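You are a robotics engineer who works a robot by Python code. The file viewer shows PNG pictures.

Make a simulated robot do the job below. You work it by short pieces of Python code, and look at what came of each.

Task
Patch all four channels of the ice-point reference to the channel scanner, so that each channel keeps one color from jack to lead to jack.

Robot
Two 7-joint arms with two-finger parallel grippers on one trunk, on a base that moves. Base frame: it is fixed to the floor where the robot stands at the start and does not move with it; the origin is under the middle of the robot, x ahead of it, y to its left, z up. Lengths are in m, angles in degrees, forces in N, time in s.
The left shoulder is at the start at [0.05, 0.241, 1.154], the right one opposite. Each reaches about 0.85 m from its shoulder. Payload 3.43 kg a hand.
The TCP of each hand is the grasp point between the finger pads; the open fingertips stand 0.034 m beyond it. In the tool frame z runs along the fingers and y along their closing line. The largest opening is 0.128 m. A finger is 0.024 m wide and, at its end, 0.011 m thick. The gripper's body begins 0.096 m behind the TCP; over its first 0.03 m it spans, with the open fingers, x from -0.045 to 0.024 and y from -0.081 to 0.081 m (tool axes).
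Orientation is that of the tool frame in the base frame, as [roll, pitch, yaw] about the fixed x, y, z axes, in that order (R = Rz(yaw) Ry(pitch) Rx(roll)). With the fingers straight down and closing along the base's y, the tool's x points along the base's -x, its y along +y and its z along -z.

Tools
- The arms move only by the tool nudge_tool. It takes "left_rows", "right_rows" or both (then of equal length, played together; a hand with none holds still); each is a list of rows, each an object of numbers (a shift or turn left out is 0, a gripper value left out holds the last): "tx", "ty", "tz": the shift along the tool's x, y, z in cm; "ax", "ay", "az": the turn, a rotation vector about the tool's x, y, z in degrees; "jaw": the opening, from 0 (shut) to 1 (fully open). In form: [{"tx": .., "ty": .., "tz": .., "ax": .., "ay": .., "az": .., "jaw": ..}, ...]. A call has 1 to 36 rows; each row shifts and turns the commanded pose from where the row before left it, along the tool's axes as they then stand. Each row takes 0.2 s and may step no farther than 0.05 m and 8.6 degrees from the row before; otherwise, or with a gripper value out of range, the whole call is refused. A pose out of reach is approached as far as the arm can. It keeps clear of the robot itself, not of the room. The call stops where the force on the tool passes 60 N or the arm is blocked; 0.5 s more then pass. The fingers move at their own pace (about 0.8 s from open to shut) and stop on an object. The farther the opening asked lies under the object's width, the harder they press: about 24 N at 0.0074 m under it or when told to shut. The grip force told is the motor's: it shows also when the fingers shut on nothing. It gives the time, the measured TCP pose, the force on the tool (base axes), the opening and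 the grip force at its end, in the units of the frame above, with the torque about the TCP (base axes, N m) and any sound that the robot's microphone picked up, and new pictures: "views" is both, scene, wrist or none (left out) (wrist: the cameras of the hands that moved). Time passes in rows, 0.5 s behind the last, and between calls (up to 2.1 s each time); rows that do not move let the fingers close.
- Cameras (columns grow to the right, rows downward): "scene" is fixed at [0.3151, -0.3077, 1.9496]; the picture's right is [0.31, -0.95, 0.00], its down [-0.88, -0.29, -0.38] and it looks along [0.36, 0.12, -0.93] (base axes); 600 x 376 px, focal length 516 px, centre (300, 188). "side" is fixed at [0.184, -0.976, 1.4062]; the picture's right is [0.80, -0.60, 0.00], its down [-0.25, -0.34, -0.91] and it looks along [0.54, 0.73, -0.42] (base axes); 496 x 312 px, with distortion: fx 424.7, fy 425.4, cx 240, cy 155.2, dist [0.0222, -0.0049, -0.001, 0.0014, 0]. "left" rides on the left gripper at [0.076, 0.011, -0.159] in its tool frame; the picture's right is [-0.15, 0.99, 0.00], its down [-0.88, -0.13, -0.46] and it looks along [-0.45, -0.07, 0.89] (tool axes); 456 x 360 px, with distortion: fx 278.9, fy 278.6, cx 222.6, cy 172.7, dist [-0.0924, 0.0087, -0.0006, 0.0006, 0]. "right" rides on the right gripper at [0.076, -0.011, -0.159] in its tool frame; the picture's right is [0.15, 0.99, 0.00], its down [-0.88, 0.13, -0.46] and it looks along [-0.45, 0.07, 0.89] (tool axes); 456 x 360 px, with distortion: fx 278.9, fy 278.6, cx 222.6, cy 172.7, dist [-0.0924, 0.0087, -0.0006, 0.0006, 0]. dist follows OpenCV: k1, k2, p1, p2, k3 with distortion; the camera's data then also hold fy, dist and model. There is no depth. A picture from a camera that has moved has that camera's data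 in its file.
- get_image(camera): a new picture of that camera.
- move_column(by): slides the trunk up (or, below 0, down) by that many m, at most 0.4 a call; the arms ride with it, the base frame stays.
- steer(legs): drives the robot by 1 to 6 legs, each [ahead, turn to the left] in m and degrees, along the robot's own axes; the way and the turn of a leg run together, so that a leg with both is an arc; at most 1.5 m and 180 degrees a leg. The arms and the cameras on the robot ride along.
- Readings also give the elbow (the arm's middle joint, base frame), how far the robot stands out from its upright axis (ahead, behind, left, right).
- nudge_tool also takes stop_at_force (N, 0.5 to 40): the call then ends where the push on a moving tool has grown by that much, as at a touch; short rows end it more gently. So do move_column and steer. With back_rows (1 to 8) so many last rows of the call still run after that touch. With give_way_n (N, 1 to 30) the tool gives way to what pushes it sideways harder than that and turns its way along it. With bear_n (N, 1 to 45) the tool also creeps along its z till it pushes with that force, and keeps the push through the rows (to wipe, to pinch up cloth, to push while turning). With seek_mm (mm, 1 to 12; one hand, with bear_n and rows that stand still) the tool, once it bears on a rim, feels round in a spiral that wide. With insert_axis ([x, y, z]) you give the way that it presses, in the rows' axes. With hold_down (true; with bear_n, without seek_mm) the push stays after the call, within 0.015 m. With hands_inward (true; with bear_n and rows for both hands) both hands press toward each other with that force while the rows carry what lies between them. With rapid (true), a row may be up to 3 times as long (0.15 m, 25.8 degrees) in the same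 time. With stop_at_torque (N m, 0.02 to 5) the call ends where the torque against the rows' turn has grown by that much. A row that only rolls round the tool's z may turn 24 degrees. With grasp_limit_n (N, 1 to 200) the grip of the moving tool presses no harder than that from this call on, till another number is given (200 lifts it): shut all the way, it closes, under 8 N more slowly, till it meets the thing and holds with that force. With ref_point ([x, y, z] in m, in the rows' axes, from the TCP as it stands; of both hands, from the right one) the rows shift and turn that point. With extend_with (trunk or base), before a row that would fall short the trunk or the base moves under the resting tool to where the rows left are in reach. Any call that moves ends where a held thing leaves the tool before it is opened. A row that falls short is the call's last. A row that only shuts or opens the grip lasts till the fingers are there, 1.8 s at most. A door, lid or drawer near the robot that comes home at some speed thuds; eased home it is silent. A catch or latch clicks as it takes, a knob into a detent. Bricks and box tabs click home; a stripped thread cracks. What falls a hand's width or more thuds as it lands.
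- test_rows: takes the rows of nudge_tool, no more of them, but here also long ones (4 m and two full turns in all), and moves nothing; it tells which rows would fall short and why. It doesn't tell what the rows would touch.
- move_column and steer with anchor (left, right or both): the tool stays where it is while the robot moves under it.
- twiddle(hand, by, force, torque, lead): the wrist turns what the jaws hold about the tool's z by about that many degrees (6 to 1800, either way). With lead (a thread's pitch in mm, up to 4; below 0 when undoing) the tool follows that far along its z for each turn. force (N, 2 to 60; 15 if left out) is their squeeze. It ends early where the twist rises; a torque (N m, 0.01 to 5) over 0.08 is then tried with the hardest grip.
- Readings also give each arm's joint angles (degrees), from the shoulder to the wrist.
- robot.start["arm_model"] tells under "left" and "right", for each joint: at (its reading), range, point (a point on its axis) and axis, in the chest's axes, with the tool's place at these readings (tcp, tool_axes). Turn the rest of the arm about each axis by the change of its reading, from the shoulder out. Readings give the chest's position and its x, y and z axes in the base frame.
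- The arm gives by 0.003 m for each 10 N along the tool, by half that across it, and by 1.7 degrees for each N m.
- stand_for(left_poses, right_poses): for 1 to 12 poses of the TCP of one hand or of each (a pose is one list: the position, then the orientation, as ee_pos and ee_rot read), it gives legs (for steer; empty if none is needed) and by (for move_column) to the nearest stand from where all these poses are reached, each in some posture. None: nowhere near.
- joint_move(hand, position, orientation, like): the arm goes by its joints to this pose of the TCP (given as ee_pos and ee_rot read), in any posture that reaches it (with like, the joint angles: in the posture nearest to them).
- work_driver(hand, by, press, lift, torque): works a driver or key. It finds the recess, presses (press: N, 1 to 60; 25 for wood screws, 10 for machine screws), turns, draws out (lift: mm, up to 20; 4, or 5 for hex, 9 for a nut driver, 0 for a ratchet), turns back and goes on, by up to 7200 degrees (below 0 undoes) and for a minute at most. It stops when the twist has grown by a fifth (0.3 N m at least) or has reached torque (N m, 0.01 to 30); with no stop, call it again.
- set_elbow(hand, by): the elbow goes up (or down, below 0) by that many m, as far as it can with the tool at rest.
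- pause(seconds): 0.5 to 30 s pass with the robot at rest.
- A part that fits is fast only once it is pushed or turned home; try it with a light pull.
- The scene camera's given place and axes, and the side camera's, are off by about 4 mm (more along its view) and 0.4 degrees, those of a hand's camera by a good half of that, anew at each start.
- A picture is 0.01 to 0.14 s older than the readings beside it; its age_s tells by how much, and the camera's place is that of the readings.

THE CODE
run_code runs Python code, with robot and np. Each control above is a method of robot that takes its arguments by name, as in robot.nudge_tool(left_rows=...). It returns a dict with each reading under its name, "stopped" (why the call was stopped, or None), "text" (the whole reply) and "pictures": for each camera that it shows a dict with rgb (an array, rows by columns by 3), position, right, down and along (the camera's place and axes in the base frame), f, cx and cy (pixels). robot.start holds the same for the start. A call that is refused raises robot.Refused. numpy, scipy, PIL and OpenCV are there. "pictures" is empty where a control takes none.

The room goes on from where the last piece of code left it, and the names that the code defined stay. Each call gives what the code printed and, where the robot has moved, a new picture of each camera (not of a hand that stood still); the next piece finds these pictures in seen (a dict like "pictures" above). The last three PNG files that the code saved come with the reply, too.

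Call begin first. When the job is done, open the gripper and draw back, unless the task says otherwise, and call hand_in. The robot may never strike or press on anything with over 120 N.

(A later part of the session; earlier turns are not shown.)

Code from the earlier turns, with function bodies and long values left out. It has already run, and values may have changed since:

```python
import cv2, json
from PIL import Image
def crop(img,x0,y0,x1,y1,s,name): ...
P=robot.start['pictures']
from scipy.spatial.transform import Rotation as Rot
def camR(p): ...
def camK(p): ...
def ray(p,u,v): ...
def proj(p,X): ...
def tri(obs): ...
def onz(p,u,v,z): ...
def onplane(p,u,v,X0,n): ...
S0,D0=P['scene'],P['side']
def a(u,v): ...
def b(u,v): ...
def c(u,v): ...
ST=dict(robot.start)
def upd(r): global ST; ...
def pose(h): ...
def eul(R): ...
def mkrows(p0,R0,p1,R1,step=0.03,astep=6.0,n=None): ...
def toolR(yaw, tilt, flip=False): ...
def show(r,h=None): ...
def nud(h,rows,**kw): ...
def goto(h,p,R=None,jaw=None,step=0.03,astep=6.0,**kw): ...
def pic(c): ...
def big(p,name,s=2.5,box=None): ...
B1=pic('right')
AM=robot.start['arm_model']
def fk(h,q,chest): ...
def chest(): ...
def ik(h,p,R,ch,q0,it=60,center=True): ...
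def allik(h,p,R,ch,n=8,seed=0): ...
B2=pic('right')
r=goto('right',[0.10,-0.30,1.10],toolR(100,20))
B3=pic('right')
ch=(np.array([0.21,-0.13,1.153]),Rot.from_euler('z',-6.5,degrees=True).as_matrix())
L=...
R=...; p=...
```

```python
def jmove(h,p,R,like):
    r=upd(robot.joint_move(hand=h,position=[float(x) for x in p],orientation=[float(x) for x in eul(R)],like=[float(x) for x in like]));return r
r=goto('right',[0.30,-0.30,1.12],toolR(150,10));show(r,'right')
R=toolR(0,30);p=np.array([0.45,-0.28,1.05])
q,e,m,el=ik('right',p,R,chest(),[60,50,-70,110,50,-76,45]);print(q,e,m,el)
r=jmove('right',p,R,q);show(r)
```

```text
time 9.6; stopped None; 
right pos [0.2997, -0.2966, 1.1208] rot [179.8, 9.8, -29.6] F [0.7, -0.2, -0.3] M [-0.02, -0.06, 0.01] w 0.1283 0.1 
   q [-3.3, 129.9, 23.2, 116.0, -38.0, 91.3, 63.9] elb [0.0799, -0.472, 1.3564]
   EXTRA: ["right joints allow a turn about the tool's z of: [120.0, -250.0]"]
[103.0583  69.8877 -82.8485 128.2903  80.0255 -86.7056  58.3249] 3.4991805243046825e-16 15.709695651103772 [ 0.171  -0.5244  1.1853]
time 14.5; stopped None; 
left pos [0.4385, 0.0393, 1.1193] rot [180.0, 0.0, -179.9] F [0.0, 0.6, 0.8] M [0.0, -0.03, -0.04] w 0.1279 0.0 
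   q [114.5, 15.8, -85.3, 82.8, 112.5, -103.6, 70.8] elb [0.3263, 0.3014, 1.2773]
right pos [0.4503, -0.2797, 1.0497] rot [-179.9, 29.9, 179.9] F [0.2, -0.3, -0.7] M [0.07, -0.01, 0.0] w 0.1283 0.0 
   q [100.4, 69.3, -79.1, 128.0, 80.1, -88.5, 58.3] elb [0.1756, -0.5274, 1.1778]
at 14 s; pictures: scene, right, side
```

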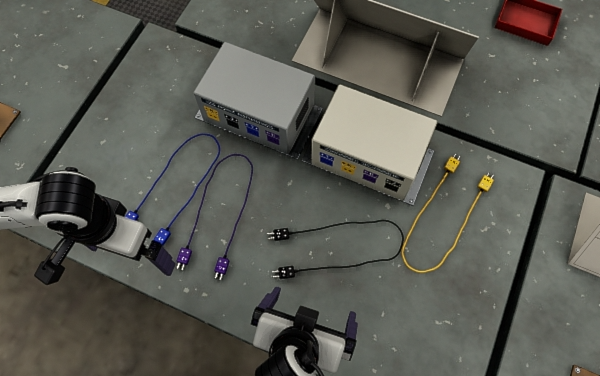

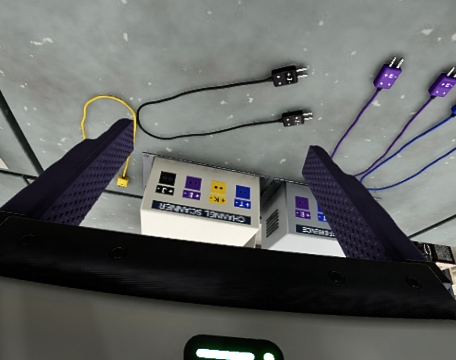

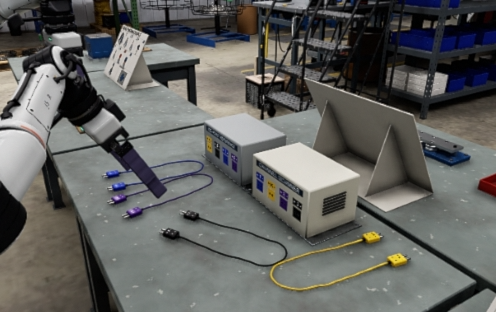

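```python
r=upd(robot.steer(legs=[[0,-50],[0.16,0],[0,43.5]]));show(r);print(r['robot x, y, heading'],r['chest position'],r['stands out'])
```

```text
time 20.3; stopped None; 
left pos [0.5416, -0.142, 1.1195] rot [-180.0, 0.0, 172.8] F [-0.4, 0.0, 0.1] M [0.01, 0.0, -0.01] w 0.1279 0.0 
   q [114.4, 15.8, -85.2, 82.9, 112.5, -103.6, 70.8] elb [0.4618, 0.1364, 1.2811]
right pos [0.5135, -0.459, 1.0493] rot [-179.9, 29.7, 172.7] F [-0.2, -0.5, -0.3] M [0.04, 0.01, -0.02] w 0.1283 0.0 
   q [100.3, 69.1, -78.9, 127.9, 80.1, -88.7, 58.3] elb [0.2105, -0.6664, 1.1777]
[0.1005, -0.1245, -7.1] [0.1009, -0.1249, 1.1504] [0.483, 0.28, 0.367, 0.587]
at 20 s; pictures: scene, right, left, side
```

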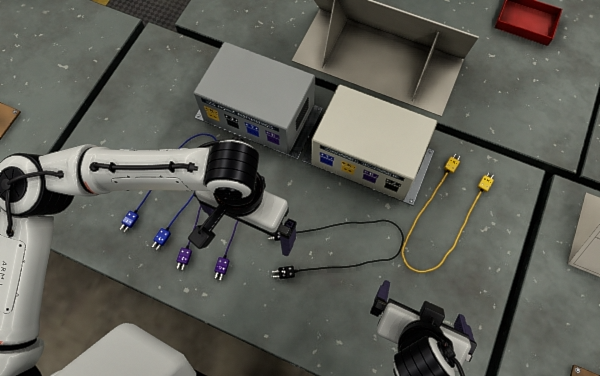

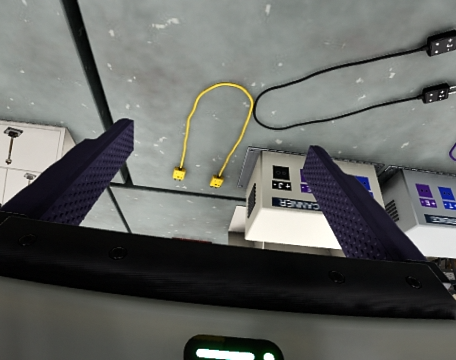

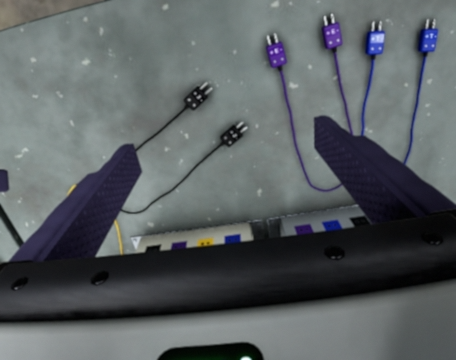

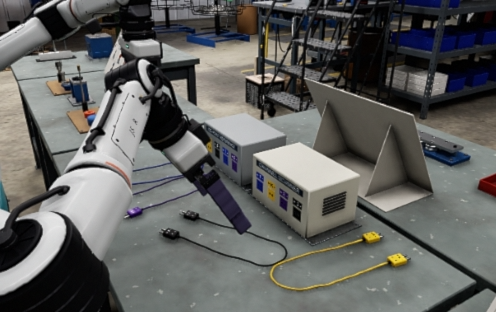

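```python
r=goto('left',[0.45,0.15,1.12],toolR(-7,0));show(r,'left')
r=upd(robot.steer(legs=[[0.11,0]]));print(r['stopped'],r['robot x, y, heading'],r['chest position'])
r=goto('right',[0.72,-0.28,0.90],toolR(-6.5,40));show(r)
W1=pic('right')
def bigr(p,name,s=2.5,box=None):
    im=p['rgb']
    if box is None: box=(0,0,im.shape[1],im.shape[0])
    x0,y0,x1,y1=box
    Image.fromarray(cv2.resize(im[y0:y1,x0:x1][::-1,::-1],None,fx=s,fy=s,interpolation=cv2.INTER_CUBIC)).save(name)
bigr(W1,'a.png',4,(100,60,360,260))
```

```text
time 23.0; stopped None; 
left pos [0.4497, 0.1506, 1.1176] rot [-179.9, 0.1, 172.8] F [-0.2, 0.3, 0.3] M [-0.03, 0.03, -0.02] w 0.1279 0.0 
   q [124.0, 71.7, -85.1, 120.4, 120.2, -115.2, 56.1] elb [0.3118, 0.3818, 1.2158]
   EXTRA: ["left joints allow a turn about the tool's z of: [220.0, -120.0]"]
None [0.2134, -0.1399, -7.3] [0.2121, -0.1399, 1.1494]
time 26.8; stopped None; 
left pos [0.5584, 0.1336, 1.1179] rot [-179.9, -0.1, 172.4] F [-0.3, -0.6, -0.3] M [0.02, -0.02, 0.05] w 0.1279 0.1 
   q [124.0, 71.4, -85.0, 120.2, 120.3, -115.5, 56.2] elb [0.4237, 0.3647, 1.2159]
right pos [0.7182, -0.28, 0.9001] rot [-179.8, 39.8, 173.2] F [0.5, -0.2, -0.2] M [0.0, 0.0, 0.03] w 0.1283 0.2 
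   q [82.5, 28.6, -94.7, 114.1, 40.5, -83.4, 89.6] elb [0.4888, -0.5518, 1.1095]
   EXTRA: ["right joints allow a turn about the tool's z of: [150.0, -300.0]"]
at 27 s; pictures: scene, right, left, side, a.png
```

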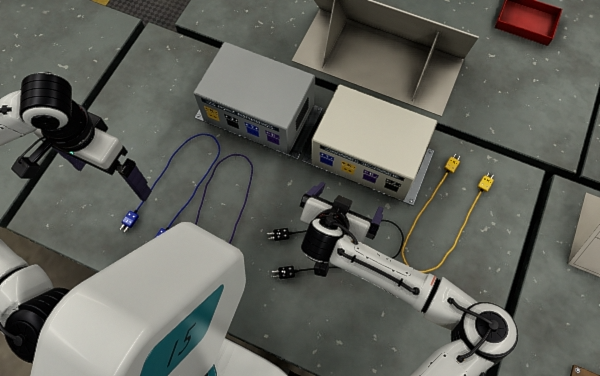

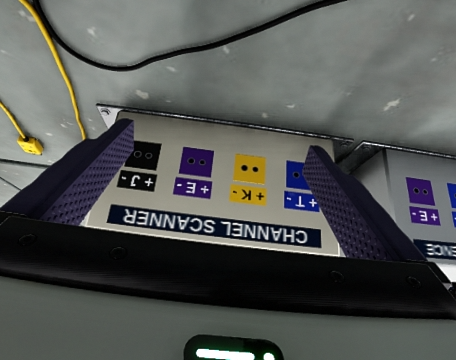

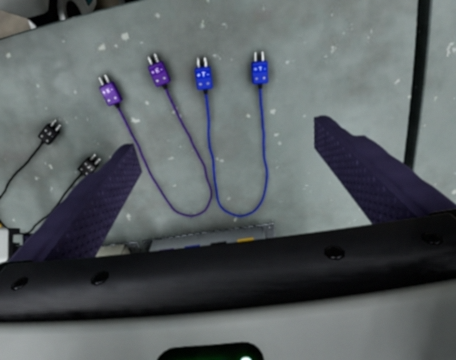

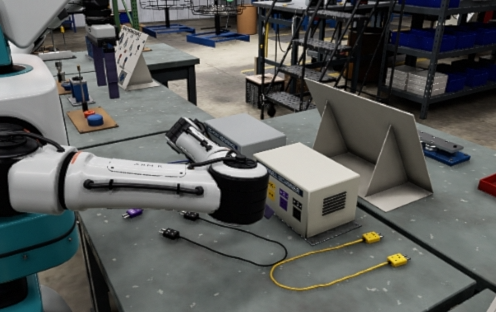

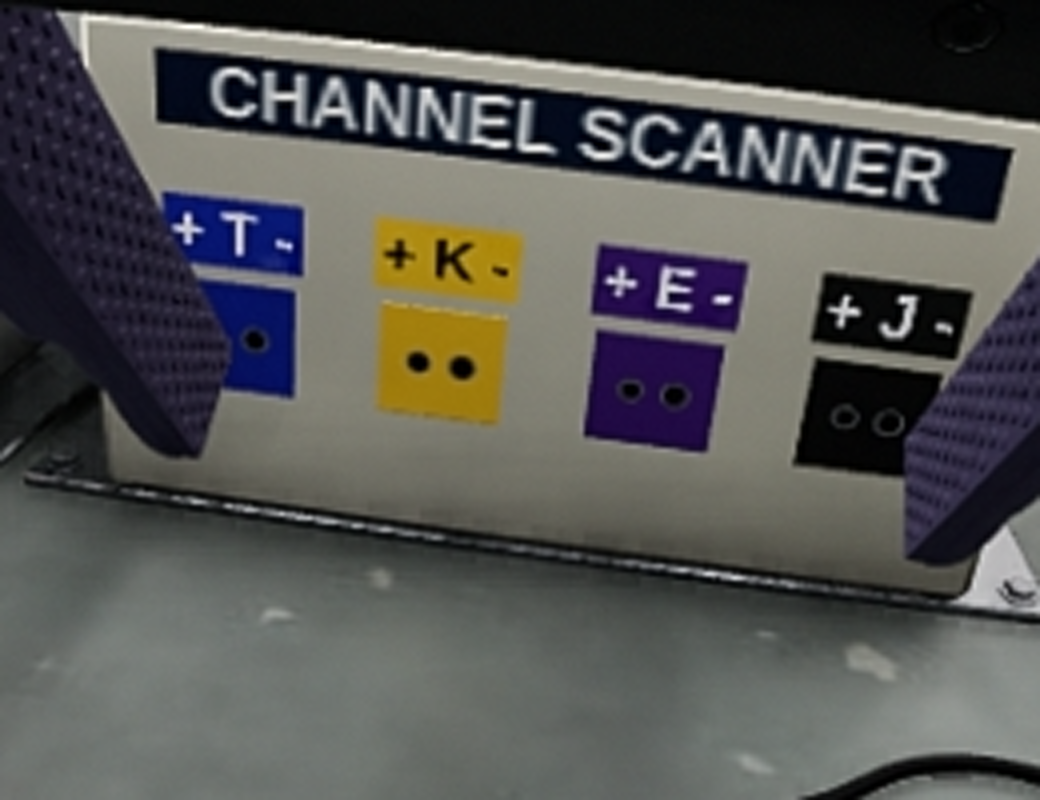

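```python
VW=[]
def snap(h):
    r=upd(robot.pause(seconds=0.5));p=pic(h);p=dict(p);p['tool']=pose(h);return p
YAW=-6.5
fw=np.array([np.cos(np.radians(YAW)),np.sin(np.radians(YAW)),0]);lf=np.array([-fw[1],fw[0],0]);up=np.array([0,0,1.])
def tipgo(h,tip,R,d=0.028,**kw): return goto(h,np.array(tip)-R[:,2]*d,R,**kw)
J0=dict(gY=[0.8592,0.0922,0.852],gK=[0.8532,0.0379,0.852],gB=[0.8473,-0.0157,0.852],gP=[0.8408,-0.0696,0.852],wB=[0.826,-0.207,0.852],wY=[0.8207,-0.2604,0.852],wP=[0.8157,-0.3137,0.852],wK=[0.8102,-0.3664,0.852])
J0={k:np.array(v) for k,v in J0.items()}
for nm,back,dz,yaw,tilt in [('wK',0.04,0.0,0,30),('wP',0.04,0.0,0,30),('wY',0.04,0.0,0,30),('wB',0.04,0.0,0,30),('wY',0.08,0.05,0,30),('wY',0.05,0.0,25,35),('wP',0.05,0.0,-25,35),('wP',0.05,0.01,0,48)]:
    r=tipgo('right',J0[nm]-fw*back+up*dz,toolR(YAW+yaw,tilt))
    VW.append(snap('right'));print(nm,r['stopped'],r['right_ee_pos'],r['right_ee_rot'],r['right_ft_force'])
def sheet(ims,name,cols=3,s=1):
    h,w=ims[0].shape[:2];rows=(len(ims)+cols-1)//cols
    M=np.zeros((rows*h,cols*w,3),np.uint8)
    for i,im in enumerate(ims): M[i//cols*h:(i//cols+1)*h,i%cols*w:(i%cols+1)*w]=im
    Image.fromarray(cv2.resize(M,None,fx=s,fy=s,interpolation=cv2.INTER_CUBIC)).save(name)
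sheet([v['rgb'][::-1,::-1] for v in VW],'a.png')
def rect(p,O,ex,ey,w,h,res):
    # ortho view of a plane: centre O, ex right, ey up, size w x h (m), res m/px
    nx,ny=int(round(w/res)),int(round(h/res))
    gx,gy=np.meshgrid((np.arange(nx)-(nx-1)/2)*res,-(np.arange(ny)-(ny-1)/2)*res)
    X=O+gx[...,None]*ex+gy[...,None]*ey
    K,D=camK(p);Xc=(X.reshape(-1,3)-np.array(p['position']))@camR(p)
    x=Xc[:,0]/Xc[:,2];y=Xc[:,1]/Xc[:,2];r2=x*x+y*y;k=1+D[0]*r2+D[1]*r2*r2
    u=K[0,0]*(x*k+2*D[2]*x*y+D[3]*(r2+2*x*x))+K[0,2];v=K[1,1]*(y*k+D[2]*(r2+2*y*y)+2*D[3]*x*y)+K[1,2]
    return cv2.remap(p['rgb'],u.reshape(ny,nx).astype(np.float32),v.reshape(ny,nx).astype(np.float32),cv2.INTER_CUBIC)
Ow=(J0['wY']+J0['wP'])/2
sheet([rect(v,Ow+up*0.015,-lf,up,0.22,0.08,0.0003) for v in VW],'b.png',2)
```

```text
wK None [0.7595, -0.3602, 0.876] [179.6, 29.8, 173.6] [-0.1, -0.1, -0.1]
wP None [0.763, -0.3074, 0.8766] [-179.7, 30.2, 173.7] [0.0, -0.1, -0.1]
wY None [0.764, -0.2538, 0.8747] [-179.6, 30.1, 173.2] [0.3, -0.5, 0.5]
wB None [0.7732, -0.2012, 0.8794] [179.7, 29.9, 173.5] [0.3, -0.8, -0.2]
wY None [0.7258, -0.2508, 0.9267] [-179.9, 30.1, 173.6] [0.3, 1.0, -0.3]
wY None [0.7561, -0.2581, 0.8745] [179.7, 35.2, -161.5] [-0.4, -0.5, 0.4]
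wP None [0.7513, -0.2988, 0.8732] [-179.9, 35.0, 148.1] [-1.1, 0.5, 0.0]
wP None [0.7471, -0.3069, 0.8817] [-179.3, 48.1, 174.2] [0.0, 0.1, -0.7]
at 40 s; pictures: scene, right, side, a.png, b.png
```

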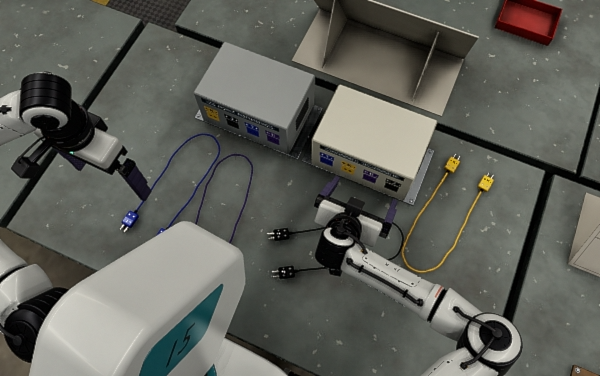

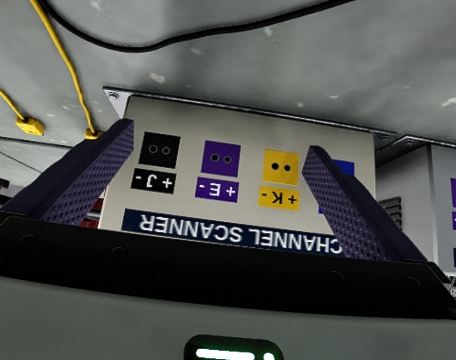

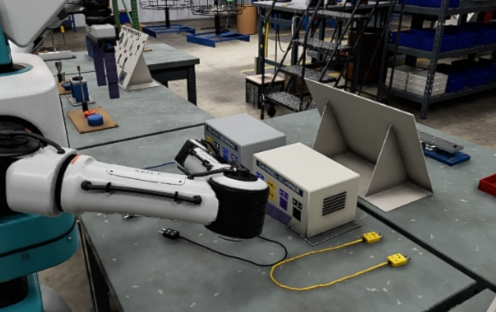

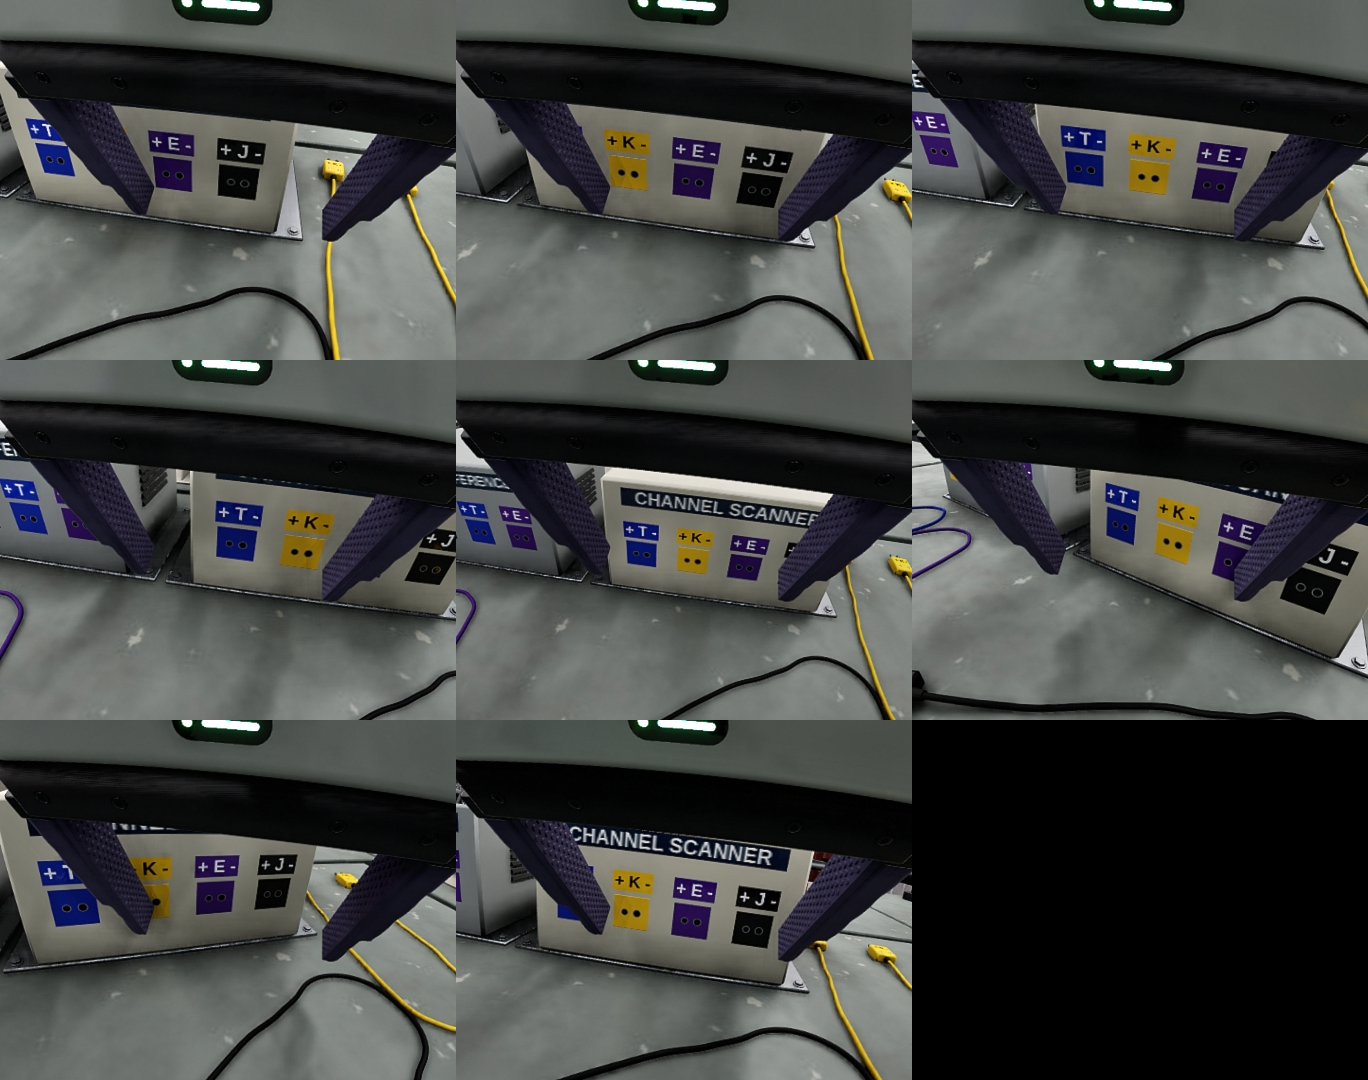

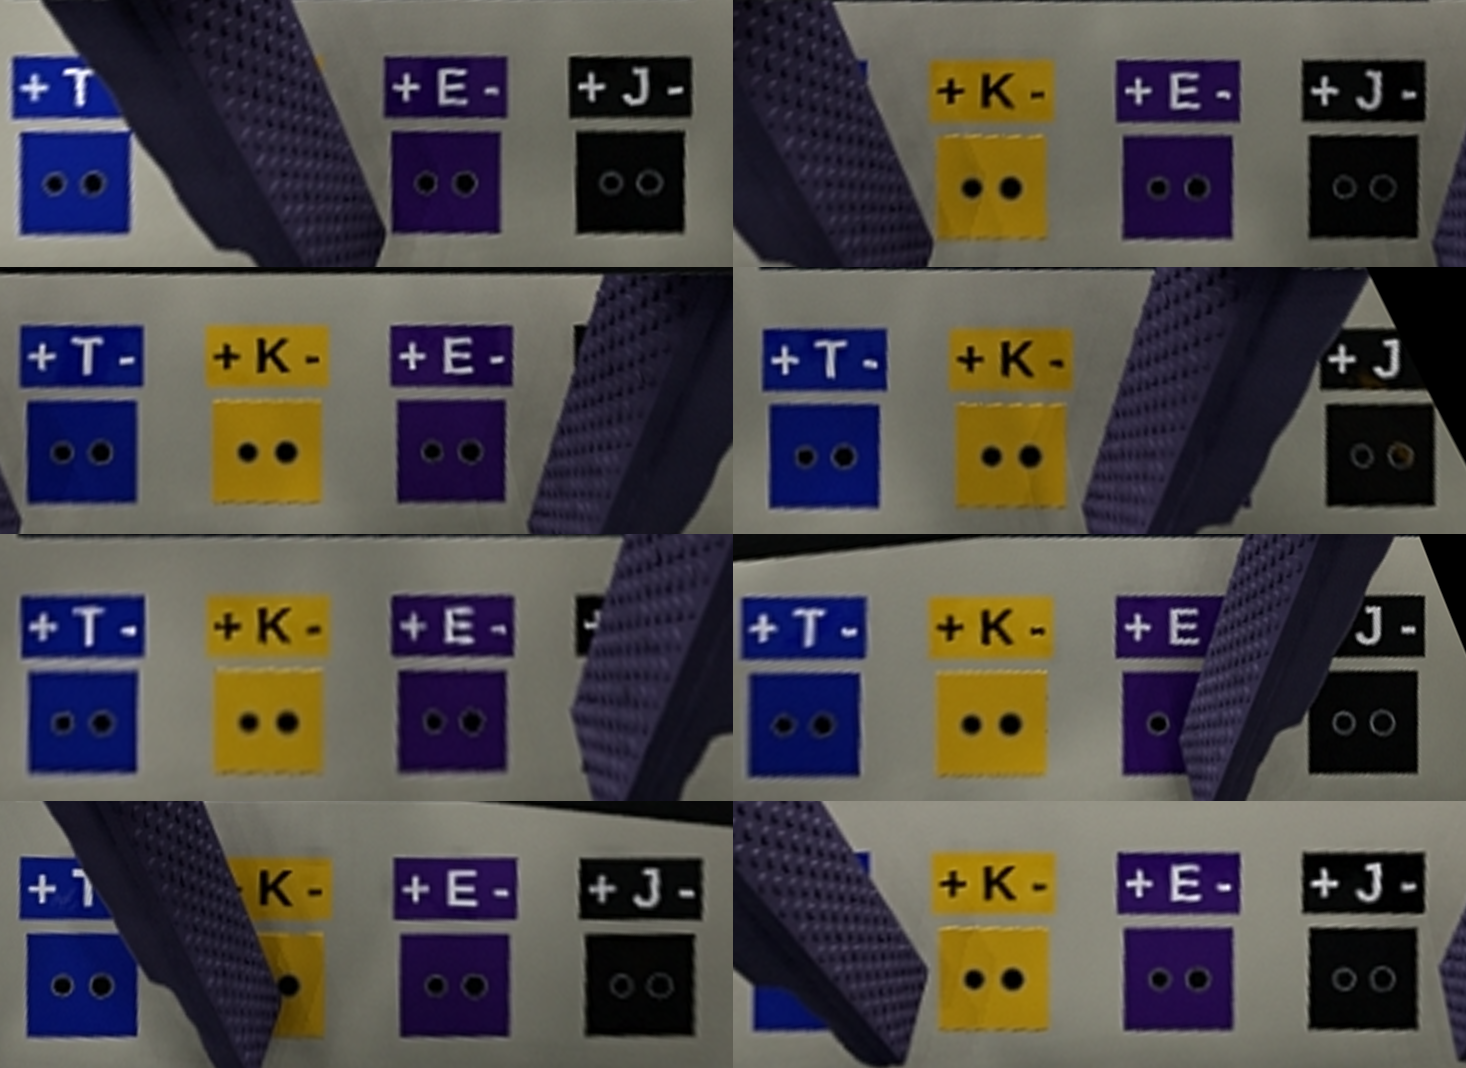

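```python
from scipy.optimize import least_squares
def edgepos(prof):
    g=np.abs(np.gradient(prof));i=np.argmax(g);w=np.clip(g-0.35*g[i],0,None);m=np.abs(np.arange(len(g))-i)<=12
    return (w*m*np.arange(len(g))).sum()/(w*m).sum(), g[i]
def sqfit(p,C,f_,half=(0.016,0.015),srch=0.0035,col=None):
    # finds the jack square round C; gives the 4 edge positions (l,r,t,b) in m from C, on the plane through C
    l_=np.array([-f_[1],f_[0],0]);res=0.0002
    im=rect(p,C,-l_,up,0.05,0.05,res).astype(float);n=im.shape[0];c0=(n-1)/2
    ch=im[...,2] if col=='Y' else im[...,1]
    out=[];qs=[]
    for ax,sg,hh in ((1,-1,half[0]),(1,1,half[0]),(0,-1,half[1]),(0,1,half[1])):
        s=srch if not (ax==0 and sg==-1) else min(srch,0.0022)
        a0=int(c0+(sg*hh-s)/res);a1=int(c0+(sg*hh+s)/res)
        sub=ch[int(c0-50):int(c0+50),a0:a1] if ax==1 else ch[a0:a1,int(c0-50):int(c0+50)].T
        e,g=edgepos(sub.mean(0));out.append((a0+e-c0)*res);qs.append(g)
    return np.array(out),np.array(qs)
vis={0:'BPK',1:'YPK',2:'BYP',3:'BYK',4:'BYP',5:'BYK',6:'BPK',7:'YPK'}
rough={(0,'B'):(75,183),(0,'P'):(446,183),(0,'K'):(630,183),(1,'Y'):(991,187),(1,'P'):(1177,187),(1,'K'):(1363,187),(2,'B'):(82,452),(2,'Y'):(267,452),(2,'P'):(451,452),(3,'B'):(825,456),(3,'Y'):(1010,456),(3,'K'):(1381,456),
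(4,'B'):(82,722),(4,'Y'):(268,722),(4,'P'):(452,722),(5,'B'):(803,724),(5,'Y'):(991,724),(5,'K'):(1363,722),(6,'B'):(82,986),(6,'P'):(455,986),(6,'K'):(640,986),(7,'Y'):(993,979),(7,'P'):(1178,979),(7,'K'):(1363,979)}
OBS=[]
for (i,cn),(u,v) in rough.items():
    u-=733*(i%2);v-=267*(i//2)
    C=Ow+up*0.015-lf*(u-366)*0.0003-up*(v-133)*0.0003
    e,qs=sqfit(VW[i],C,fw,(0.0163,0.0153),col=cn)
    print(i,cn,(e*1000).round(2),qs.round(1))
    for sx,ex in ((-1,e[0]),(1,e[1])):
        for sz,ez in ((1,e[2]),(-1,e[3])):
            OBS.append((i,'BYPK'.index(cn),sx,sz,proj(VW[i],C-lf*ex-up*ez)[0]))
def corr(p,x):
    q=dict(p);R=camR(p);R2=R@Rot.from_rotvec(x[3:6]).as_matrix()
    q['position']=np.array(p['position'])+R@x[:3];q['right'],q['down'],q['along']=R2.T;return q
def resid(x,per=True):
    O=x[:3];f_=np.array([np.cos(x[3]),np.sin(x[3]),0]);l_=np.array([-f_[1],f_[0],0]);out=[]
    cams=[corr(corr(v,x[7:13]),x[13+6*i:19+6*i]) for i,v in enumerate(VW)]
    for i,j,sx,sz,uv in OBS:
        X=O-l_*((j-1.5)*x[4]+sx*x[5])+up*sz*x[6]
        out+=list((proj(cams[i],X)[0]-uv)/0.15)
    out+=list(x[7:10]/0.0025)+list(x[10:13]/np.radians(0.25))
    for i in range(len(VW)): out+=list(x[13+6*i:16+6*i]/0.0003)+list(x[16+6*i:19+6*i]/np.radians(0.07))
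    return np.array(out)
x0=np.r_[Ow,np.radians(YAW),0.055,0.016,0.015,np.zeros(6+6*len(VW))]
s=least_squares(resid,x0,x_scale=0.001);x=s.x
print('O',x[:3],'yaw',np.degrees(x[3]),'pitch',x[4:7],'cam',x[7:10]*1000,np.degrees(x[10:13]))
print('px rms',np.sqrt((s.fun[:2*len(OBS)]**2).mean())*0.15)
print(np.c_[x[13:].reshape(-1,6)[:,:3]*1000,np.degrees(x[13:].reshape(-1,6)[:,3:])].round(2))
print('sd',np.sqrt(np.diag(np.linalg.inv(s.jac.T@s.jac)))[:13]*1000)
XW=x.copy()
```

```text
0 B [-16.52  16.42 -15.45  15.3 ] [18.  19.3 19.  15.2]
0 P [-16.49  16.2  -15.57  15.  ] [17.3 14.1 15.9 15.9]
0 K [-16.38  16.22 -15.74  15.02] [20.  21.4 14.4 16. ]
1 Y [-16.32  16.25 -14.83  15.75] [6.2 7.2 9.6 6.8]
1 P [-16.37  16.53 -15.57  15.52] [17.3 17.9 13.3 15.2]
1 K [-16.33  16.45 -15.65  15.18] [16.  16.2 18.1 12.2]
2 B [-16.55  16.39 -15.54  15.24] [16.6 14.5 15.7 11.6]
2 Y [-16.42  16.13 -15.03  15.44] [7.8 7.8 9.  8.9]
2 P [-16.28  16.2  -15.8   14.93] [17.  17.9 15.2 10.6]
3 B [-16.76  16.18 -15.67  15.5 ] [17.9 18.  15.2 14.4]
3 Y [-16.23  16.44 -15.04  15.41] [7.  6.5 9.1 6.1]
3 K [-16.62  15.99 -15.78  15.03] [18.2 17.5 15.5 13.7]
4 B [-16.14  16.29 -15.39  15.21] [15.1 15.8 11.2 11.1]
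4 Y [-16.35  16.14 -15.1   15.49] [7.3 5.9 7.8 6.2]
4 P [-16.36  16.25 -15.61  14.96] [13.6 13.3 12.8  9.3]
5 B [-16.37  16.92 -15.44  15.71] [ 9.6 15.6 14.7 11.5]
5 Y [-16.38  16.53 -15.19  15.65] [7.3 8.8 9.8 7.9]
5 K [-16.45  16.29 -15.48  15.35] [14.7 26.7 20.4 17.4]
6 B [-16.66  16.41 -15.85  15.21] [22.  15.3 20.5 19.6]
6 P [-16.75  16.23 -15.76  15.12] [15.8 12.9 14.1 14.8]
6 K [-16.53  16.17 -15.72  14.95] [14.5 11.1 15.2 12.4]
7 Y [-16.27  16.46 -14.83  15.53] [ 7.7  8.  12.1  8.8]
7 P [-16.33  16.37 -15.52  15.32] [19.7 17.  17.1 16.2]
7 K [-16.35  16.21 -15.47  15.09] [23.1 16.  22.  19.1]
O [ 0.8118 -0.283   0.8533] yaw -6.182568272784382 pitch [0.0538 0.0158 0.0149] cam [ 1.5451 -1.8473  1.1025] [-0.0783 -0.0839 -0.0287]
px rms 0.14625311393854895
[[ 0.61 -0.43 -0.3   0.08  0.15 -0.05]
 [-0.51  0.15  0.34 -0.04 -0.05  0.09]
 [-0.14 -0.22 -0.74  0.04 -0.03 -0.01]
 [ 0.58  0.34 -0.05 -0.05  0.07 -0.05]
 [-0.01 -0.13  0.22  0.04  0.01 -0.04]
 [-0.21  0.75  0.02 -0.16 -0.09  0.01]
 [-0.07 -0.14  0.58  0.   -0.03 -0.07]
 [-0.23 -0.35 -0.06  0.08 -0.04  0.11]]
sd [0.6447 0.584  1.1715 2.3769 0.1489 0.0459 0.0462 0.5773 1.069  0.845  1.5829 1.8838 1.2461]
at 40 s; pictures: none, as the robot has not moved
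```

```python
CAL={'right':XW[7:13].copy(),'left':np.zeros(6)}
def snapc(h): return corr(snap(h),CAL[h])
def hv(yaw): return np.array([np.cos(np.radians(yaw)),np.sin(np.radians(yaw)),0])
YAW=np.degrees(XW[3]);fw=hv(YAW);lf=hv(YAW+90)
JK={'w'+cn:XW[:3]-lf*(j-1.5)*0.054 for j,cn in enumerate('BYPK')}
A_=onz(S0,*c(505,347)[1:],0.808);B_=onz(S0,*c(572,340)[1:],0.808);print(A_,B_,np.degrees(np.arctan2(*(A_-B_)[[1,0]])))
r=goto('right',[0.70,-0.28,0.93],toolR(10,30))
R=toolR(112,30);p=np.array([0.635,-0.155,0.88])-hv(112)*0.018
p0,R0=pose('right')
print(robot.test_rows(right_rows=mkrows(p0,R0,p,R))['text'][-400:])
r=goto('right',p,R,jaw=0.5);show(r,'right')
V=snapc('right');bigr(V,'a.png',4,(130,40,330,220))
Image.fromarray(rect(V,np.array([0.635,-0.155,0.815]),hv(22),hv(112),0.10,0.10,0.000125)).save('b.png')
```

```text
[ 0.6262 -0.129   0.808 ] [ 0.6474 -0.1762  0.808 ] 114.25155856680475
every row is in reach
time 45.9; stopped None; 
right pos [0.6392, -0.1689, 0.8807] rot [-179.7, 30.3, -67.7] F [0.5, 0.2, 0.3] M [0.0, 0.0, -0.01] w 0.0642 0.1 
   q [79.2, 22.3, -87.9, 86.9, 105.9, -70.7, -60.0] elb [0.5038, -0.5207, 1.1018]
   EXTRA: ["right joints allow a turn about the tool's z of: [260.0, -110.0]"]
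at 46 s; pictures: scene, right, side, a.png, b.png
```

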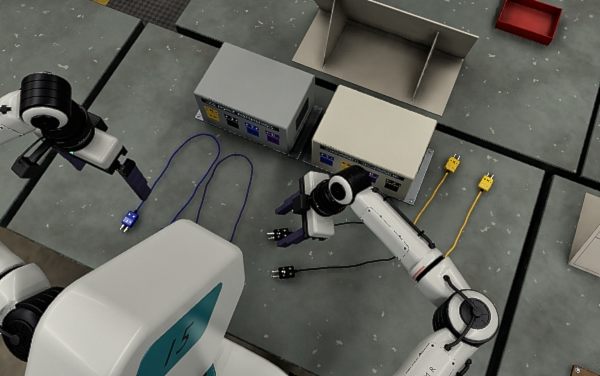

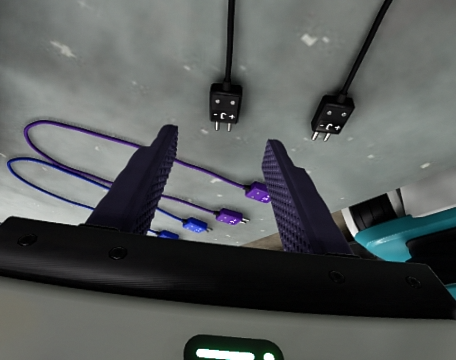

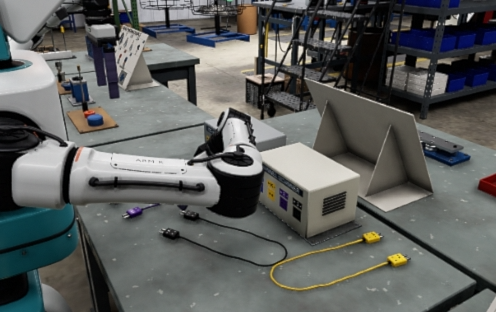

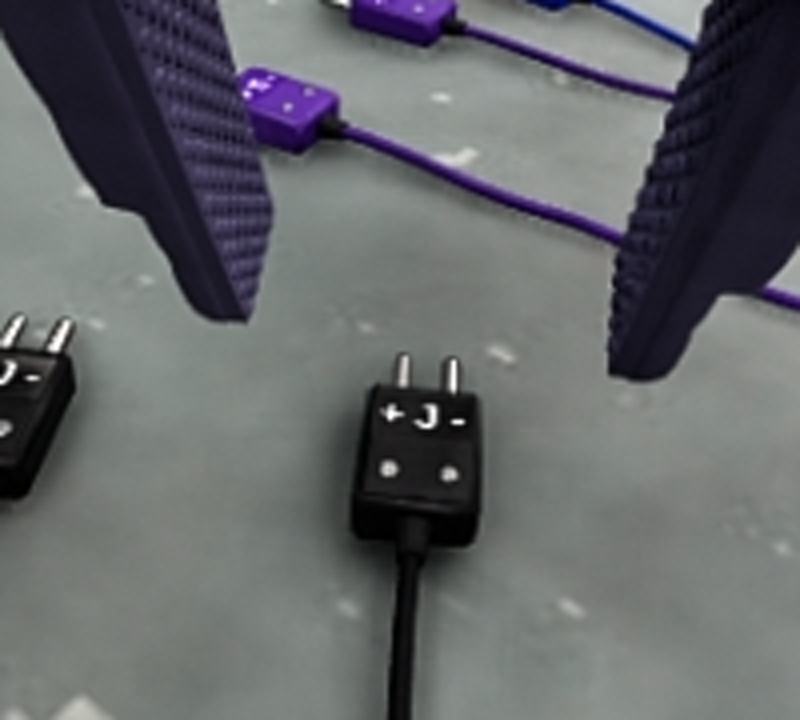

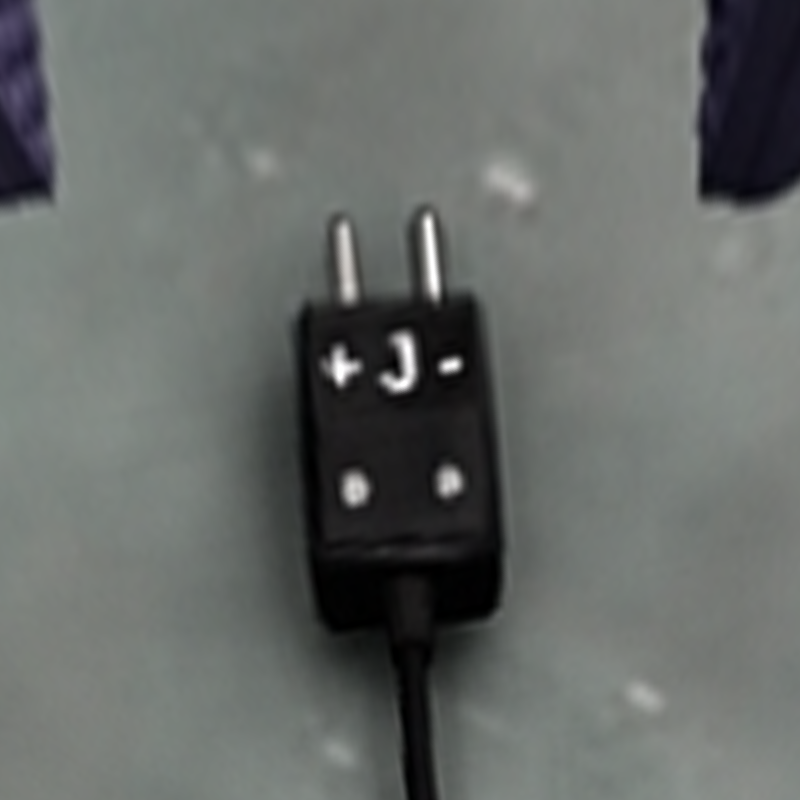

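```python
VK=[V];C0=np.array([0.635,-0.155,0.812])
for yaw,tilt,dz,bk in [(114,0,0.035,0.0),(70,30,0.035,0.0),(30,30,0.035,0.0)]:
    R=toolR(yaw,tilt);r=goto('right',C0+up*(dz+0.035)-hv(yaw)*(0.018 if tilt else -0.01),R);VK.append(snapc('right'));print(r['stopped'],r['right_ee_pos'],r['right_joint angles'])
sheet([rect(v,np.array([0.635,-0.155,0.815]),hv(24),hv(114),0.08,0.08,0.000125) for v in VK],'a.png',2)
```

```text
None [0.6318, -0.1468, 0.8821] [92.5, 4.0, -99.4, 87.1, 93.3, -81.3, -39.0]
None [0.6272, -0.1729, 0.8803] [83.0, 31.4, -95.7, 111.4, 78.7, -53.1, 4.2]
None [0.6192, -0.1613, 0.8814] [80.5, 22.2, -94.8, 120.2, 51.3, -73.5, 66.0]
at 54 s; pictures: scene, right, side, a.png
```

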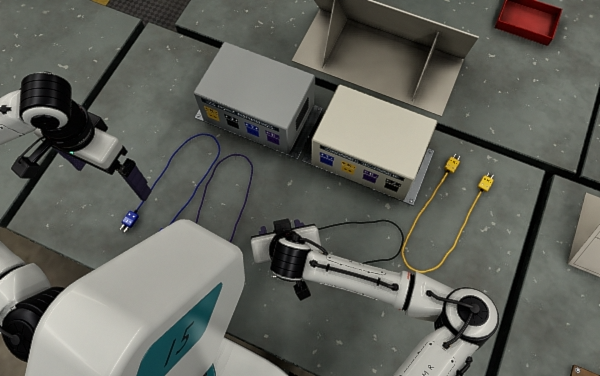

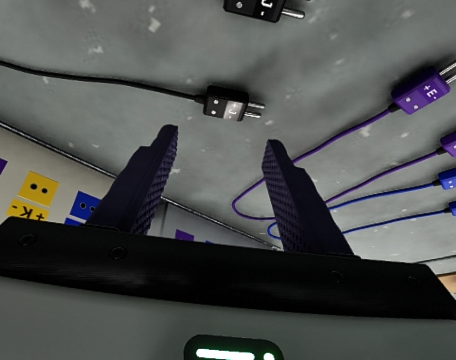

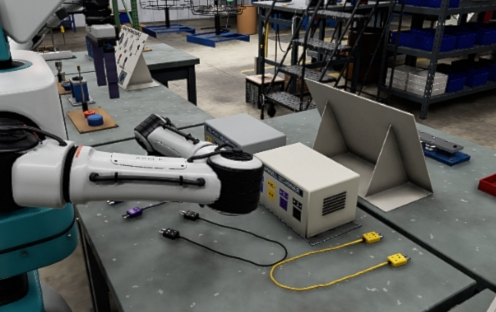

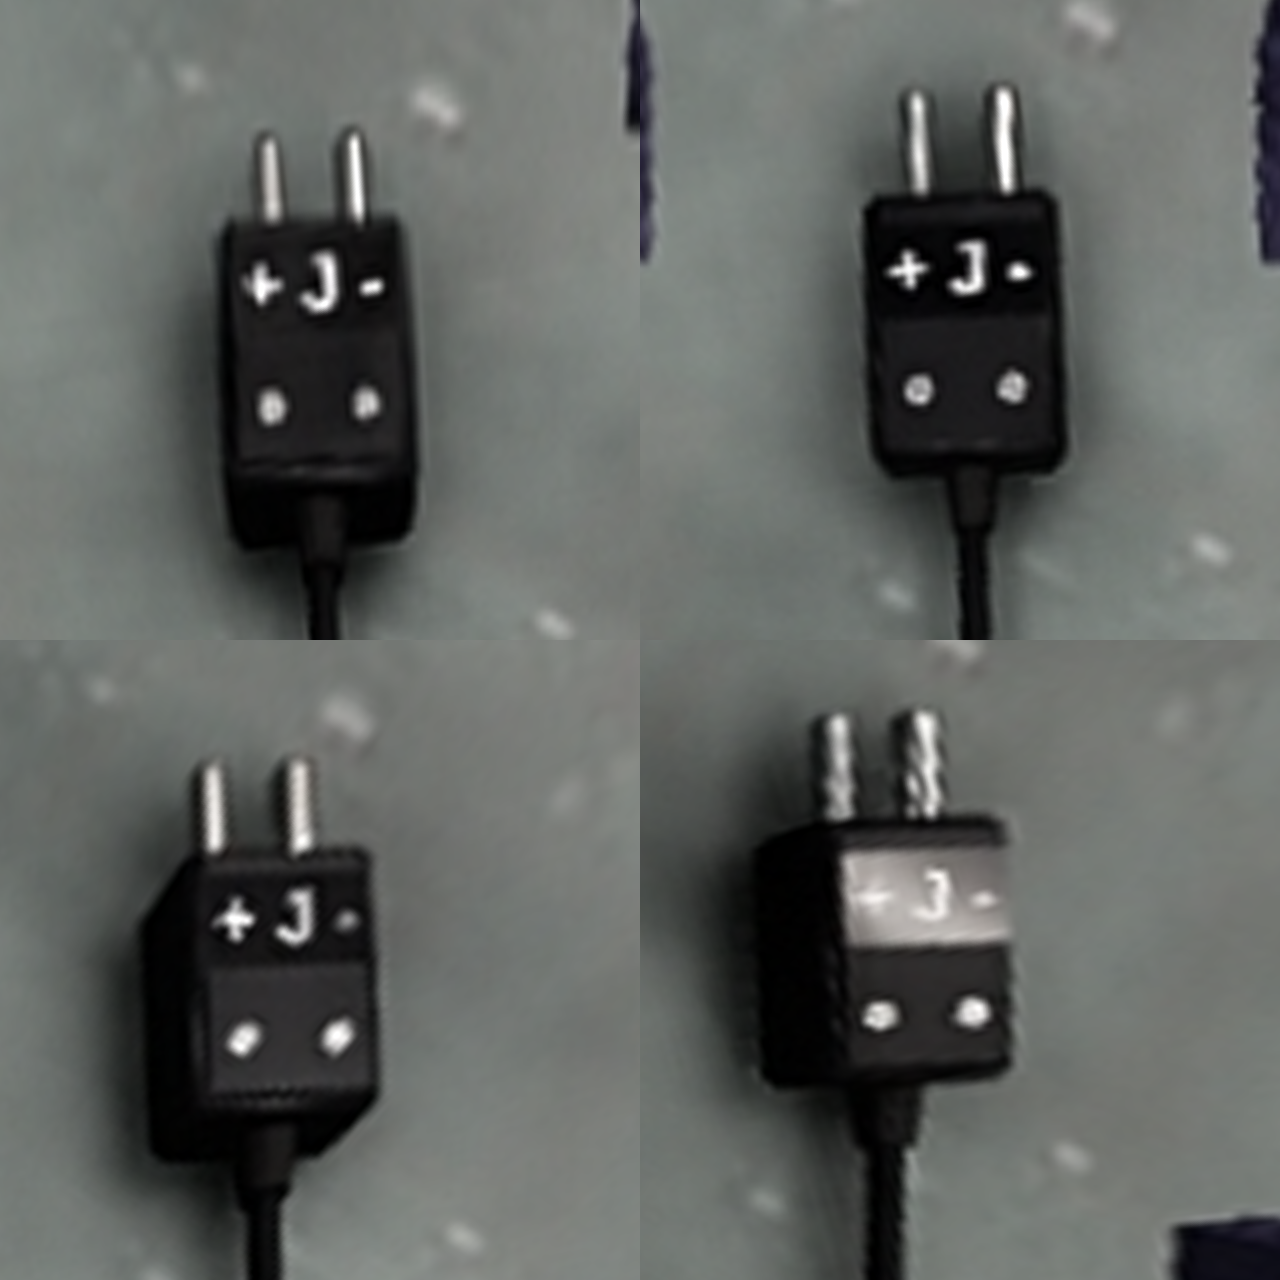

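```python
def unrect(p,O,ex,ey,n,res,u,v):
    X=O+ex*(u-(n-1)/2)*res-ey*(v-(n-1)/2)*res; return (p,*proj(p,X)[0])
F={'sl':[(272,407),(919,389),(243,1039),(880,1016)],'sr':[(366,403),(1013,387),(338,1036),(972,1012)],'plus':[(261,285),(907,269),(233,919),(870,899)],'minus':[(372,286),(1019,271),(346,919),(984,899)],
'tl':[(268,133),(916,90),(211,760),(832,714)],'tr':[(354,128),(1002,86),(297,757),(919,710)],'sp1':[(437,105),(1090,20),(348,720),None],'sp2':[(555,624),(1210,549),(462,1237),(1071,1157)],'sp3':[None,(896,594),None,(765,1200)],'boot':[(322,565),(973,525),(264,1185),(885,1142)]}
O_=np.array([0.635,-0.155,0.815]);FX={}
for k,L in F.items():
    X,e=tri([unrect(VK[i],O_,hv(24),hv(114),640,0.000125,uv[0]%640,uv[1]%640) for i,uv in enumerate(L) if uv]);FX[k]=X
    print(k,X,e,'local',(np.array([(X-O_)@hv(114),(X-O_)@hv(204),X[2]-0.8])*1000).round(2))
```

```text
sl [ 0.6323 -0.1636  0.8102] [0.0003, 0.0008, 0.0007, 0.0003] local [-6.75  5.99 10.24]
sr [ 0.6431 -0.1583  0.8102] [0.0003, 0.0009, 0.0005, 0.0003] local [-6.33 -6.08 10.2 ]
plus [ 0.6248 -0.1504  0.8106] [0.0003, 0.0008, 0.0007, 0.0002] local [ 8.38  7.48 10.63]
minus [ 0.6379 -0.1448  0.8108] [0.0002, 0.0009, 0.0006, 0.0003] local [ 8.16 -6.82 10.85]
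tl [ 0.6148 -0.1267  0.8048] [0.0006, 0.0011, 0.0007, 0.0001] local [34.08  6.93  4.79]
tr [ 0.625  -0.1217  0.805 ] [0.0006, 0.001, 0.0006, 0.0001] local [34.5  -4.42  4.95]
sp1 [ 0.6309 -0.1062  0.7977] [0.0004, 0.0008, 0.0005] local [ 46.27 -16.08  -2.28]
sp2 [ 0.6747 -0.1645  0.7972] [0.0003, 0.0008, 0.0006, 0.0003] local [-24.86 -32.44  -2.78]
sp3 [ 0.639  -0.1873  0.7969] [0.0005, 0.0005] local [-31.09   9.49  -3.11]
boot [ 0.6445 -0.1756  0.8045] [0.0004, 0.0013, 0.001, 0.0] local [-22.66  -0.34   4.51]
at 54 s; pictures: none, as the robot has not moved
```

```python
ZT=0.7977;TILT=30
def graspTCP(scr,yaw,dz=0.0):
    return np.array([scr[0],scr[1],ZT+0.0354+dz])-hv(yaw)*0.009
scr=(FX['sl']+FX['sr'])/2;yawp=115.8
R=toolR(yawp,TILT)
r=goto('right',graspTCP(scr,yawp,0.035),R,jaw=0.36)
r=goto('right',graspTCP(scr,yawp,0.015),R);show(r,'right')
V=snapc('right');print(V['tool'][0],graspTCP(scr,yawp,0.015))
r=goto('right',graspTCP(scr,yawp,0.005),R)
r=goto('right',graspTCP(scr,yawp,-0.004),R,step=0.001,stop_at_force=3);show(r,'right')
V=snapc('right');print(V['tool'][0],ST['right_ft_force']);bigr(V,'a.png',5,(150,70,300,200))
```

```text
time 58.0; stopped None; 
right pos [0.6415, -0.1694, 0.8476] rot [179.5, 29.6, -64.5] F [-0.5, -0.5, -0.3] M [0.01, -0.01, 0.0] w 0.0465 0.1 
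   q [78.9, 19.8, -92.1, 82.2, 107.8, -69.5, -66.7] elb [0.5084, -0.5078, 1.0937]
   EXTRA: ["right joints allow a turn about the tool's z of: [260.0, -100.0]"]
[ 0.6415 -0.1694  0.8475] [ 0.6416 -0.1691  0.8481]
STOPPED stopped in row 6 (right hand): the force on the tool changed by as much as was asked; the commanded pose now lies on the row's line, as far along as the tool got
time 60.8; stopped stopped in row 6 (right hand): the force on the tool changed by as much as was asked; the commanded pose now lies on the row's line, as far along as the tool got; 
right pos [0.6413, -0.1701, 0.8366] rot [-179.8, 30.1, -64.1] F [-0.3, -0.1, 1.2] M [-0.02, -0.01, 0.01] w 0.0465 0.2 
   q [77.3, 19.9, -92.2, 81.7, 106.9, -68.3, -67.8] elb [0.5071, -0.5092, 1.0857]
   EXTRA: ["right joints allow a turn about the tool's z of: [270.0, -100.0]", "stopped in row 6 (right hand): the force on the tool changed by as much as was asked; the commanded pose now lies on the row's line, as far along as the tool got"]
[ 0.6404 -0.17    0.8364] [1.0, -1.1, 0.0]
at 61 s; pictures: scene, right, side, a.png
```

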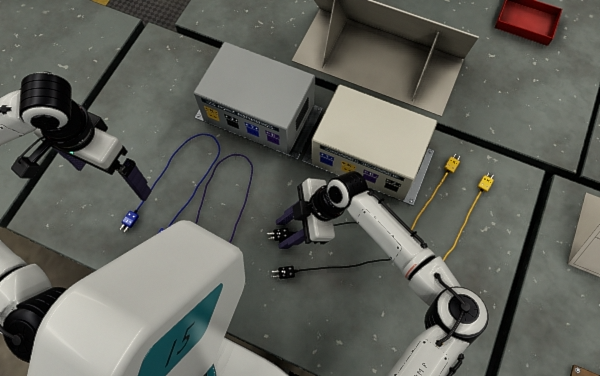

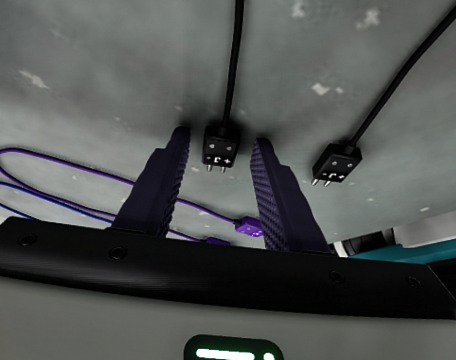

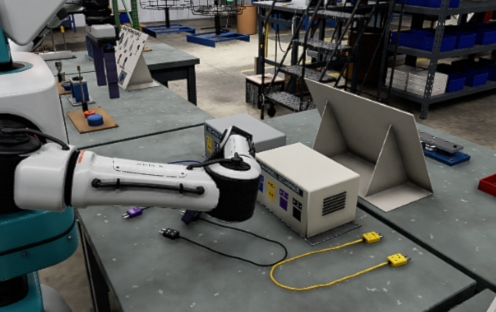

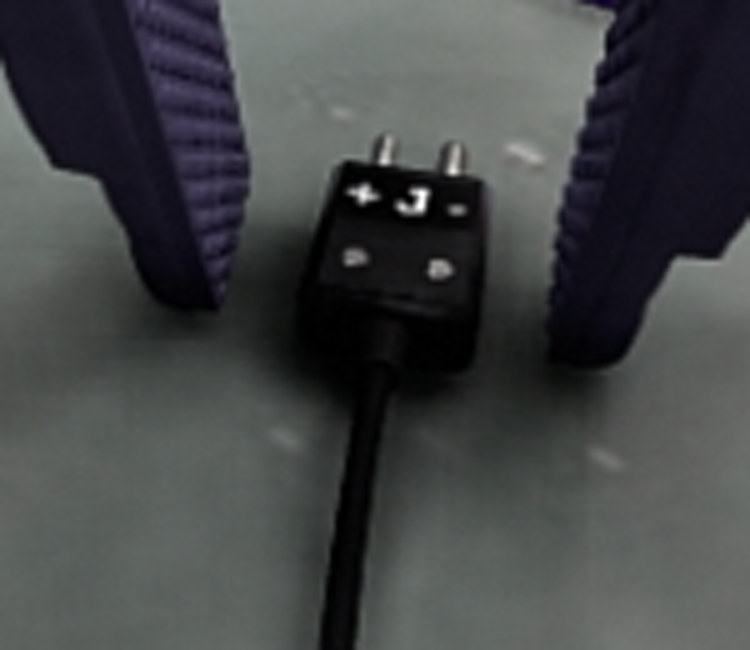

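```python
def shift(h,d,n=1,**kw):
    p0,R0=pose(h);t=R0.T@np.array(d,float)*100/n
    return nud(h,[dict(tx=float(t[0]),ty=float(t[1]),tz=float(t[2]))]*n,**kw)
def jaw(h,v,**kw): return nud(h,[dict(jaw=float(v))],**kw)
r=shift('right',[0,0,0.0007])
r=jaw('right',0.22);r=jaw('right',0.0);show(r,'right')
G0=snapc('right');print(G0['tool'][0],eul(G0['tool'][1]),ST['right_ft_force'])
r=shift('right',[0,0,0.05],5);show(r,'right')
G1=snapc('right')
sheet([v['rgb'][80:200,160:290][::-1,::-1] for v in (G0,G1)],'a.png',2,5)
```

```text
time 63.7; stopped None; 
right pos [0.6405, -0.1684, 0.8366] rot [-179.7, 30.1, -64.1] F [-0.1, -0.2, -0.3] M [0.01, 0.0, 0.02] w 0.0244 23.6 
   q [77.3, 19.9, -92.1, 81.8, 106.8, -68.3, -67.6] elb [0.5071, -0.5107, 1.0856]
   EXTRA: ["right joints allow a turn about the tool's z of: [270.0, -100.0]"]
[ 0.6405 -0.1684  0.8366] [-179.8   30.1  -64.1] [0.4, -0.5, 0.2]
time 65.6; stopped None; 
right pos [0.6418, -0.1692, 0.8867] rot [-179.7, 30.1, -64.1] F [0.1, -0.9, -0.3] M [0.01, 0.01, 0.01] w 0.0244 24.3 
   q [81.3, 20.8, -88.9, 84.4, 108.9, -72.7, -64.3] elb [0.5106, -0.5144, 1.1065]
   EXTRA: ["right joints allow a turn about the tool's z of: [260.0, -110.0]"]
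at 66 s; pictures: scene, right, side, a.png
```

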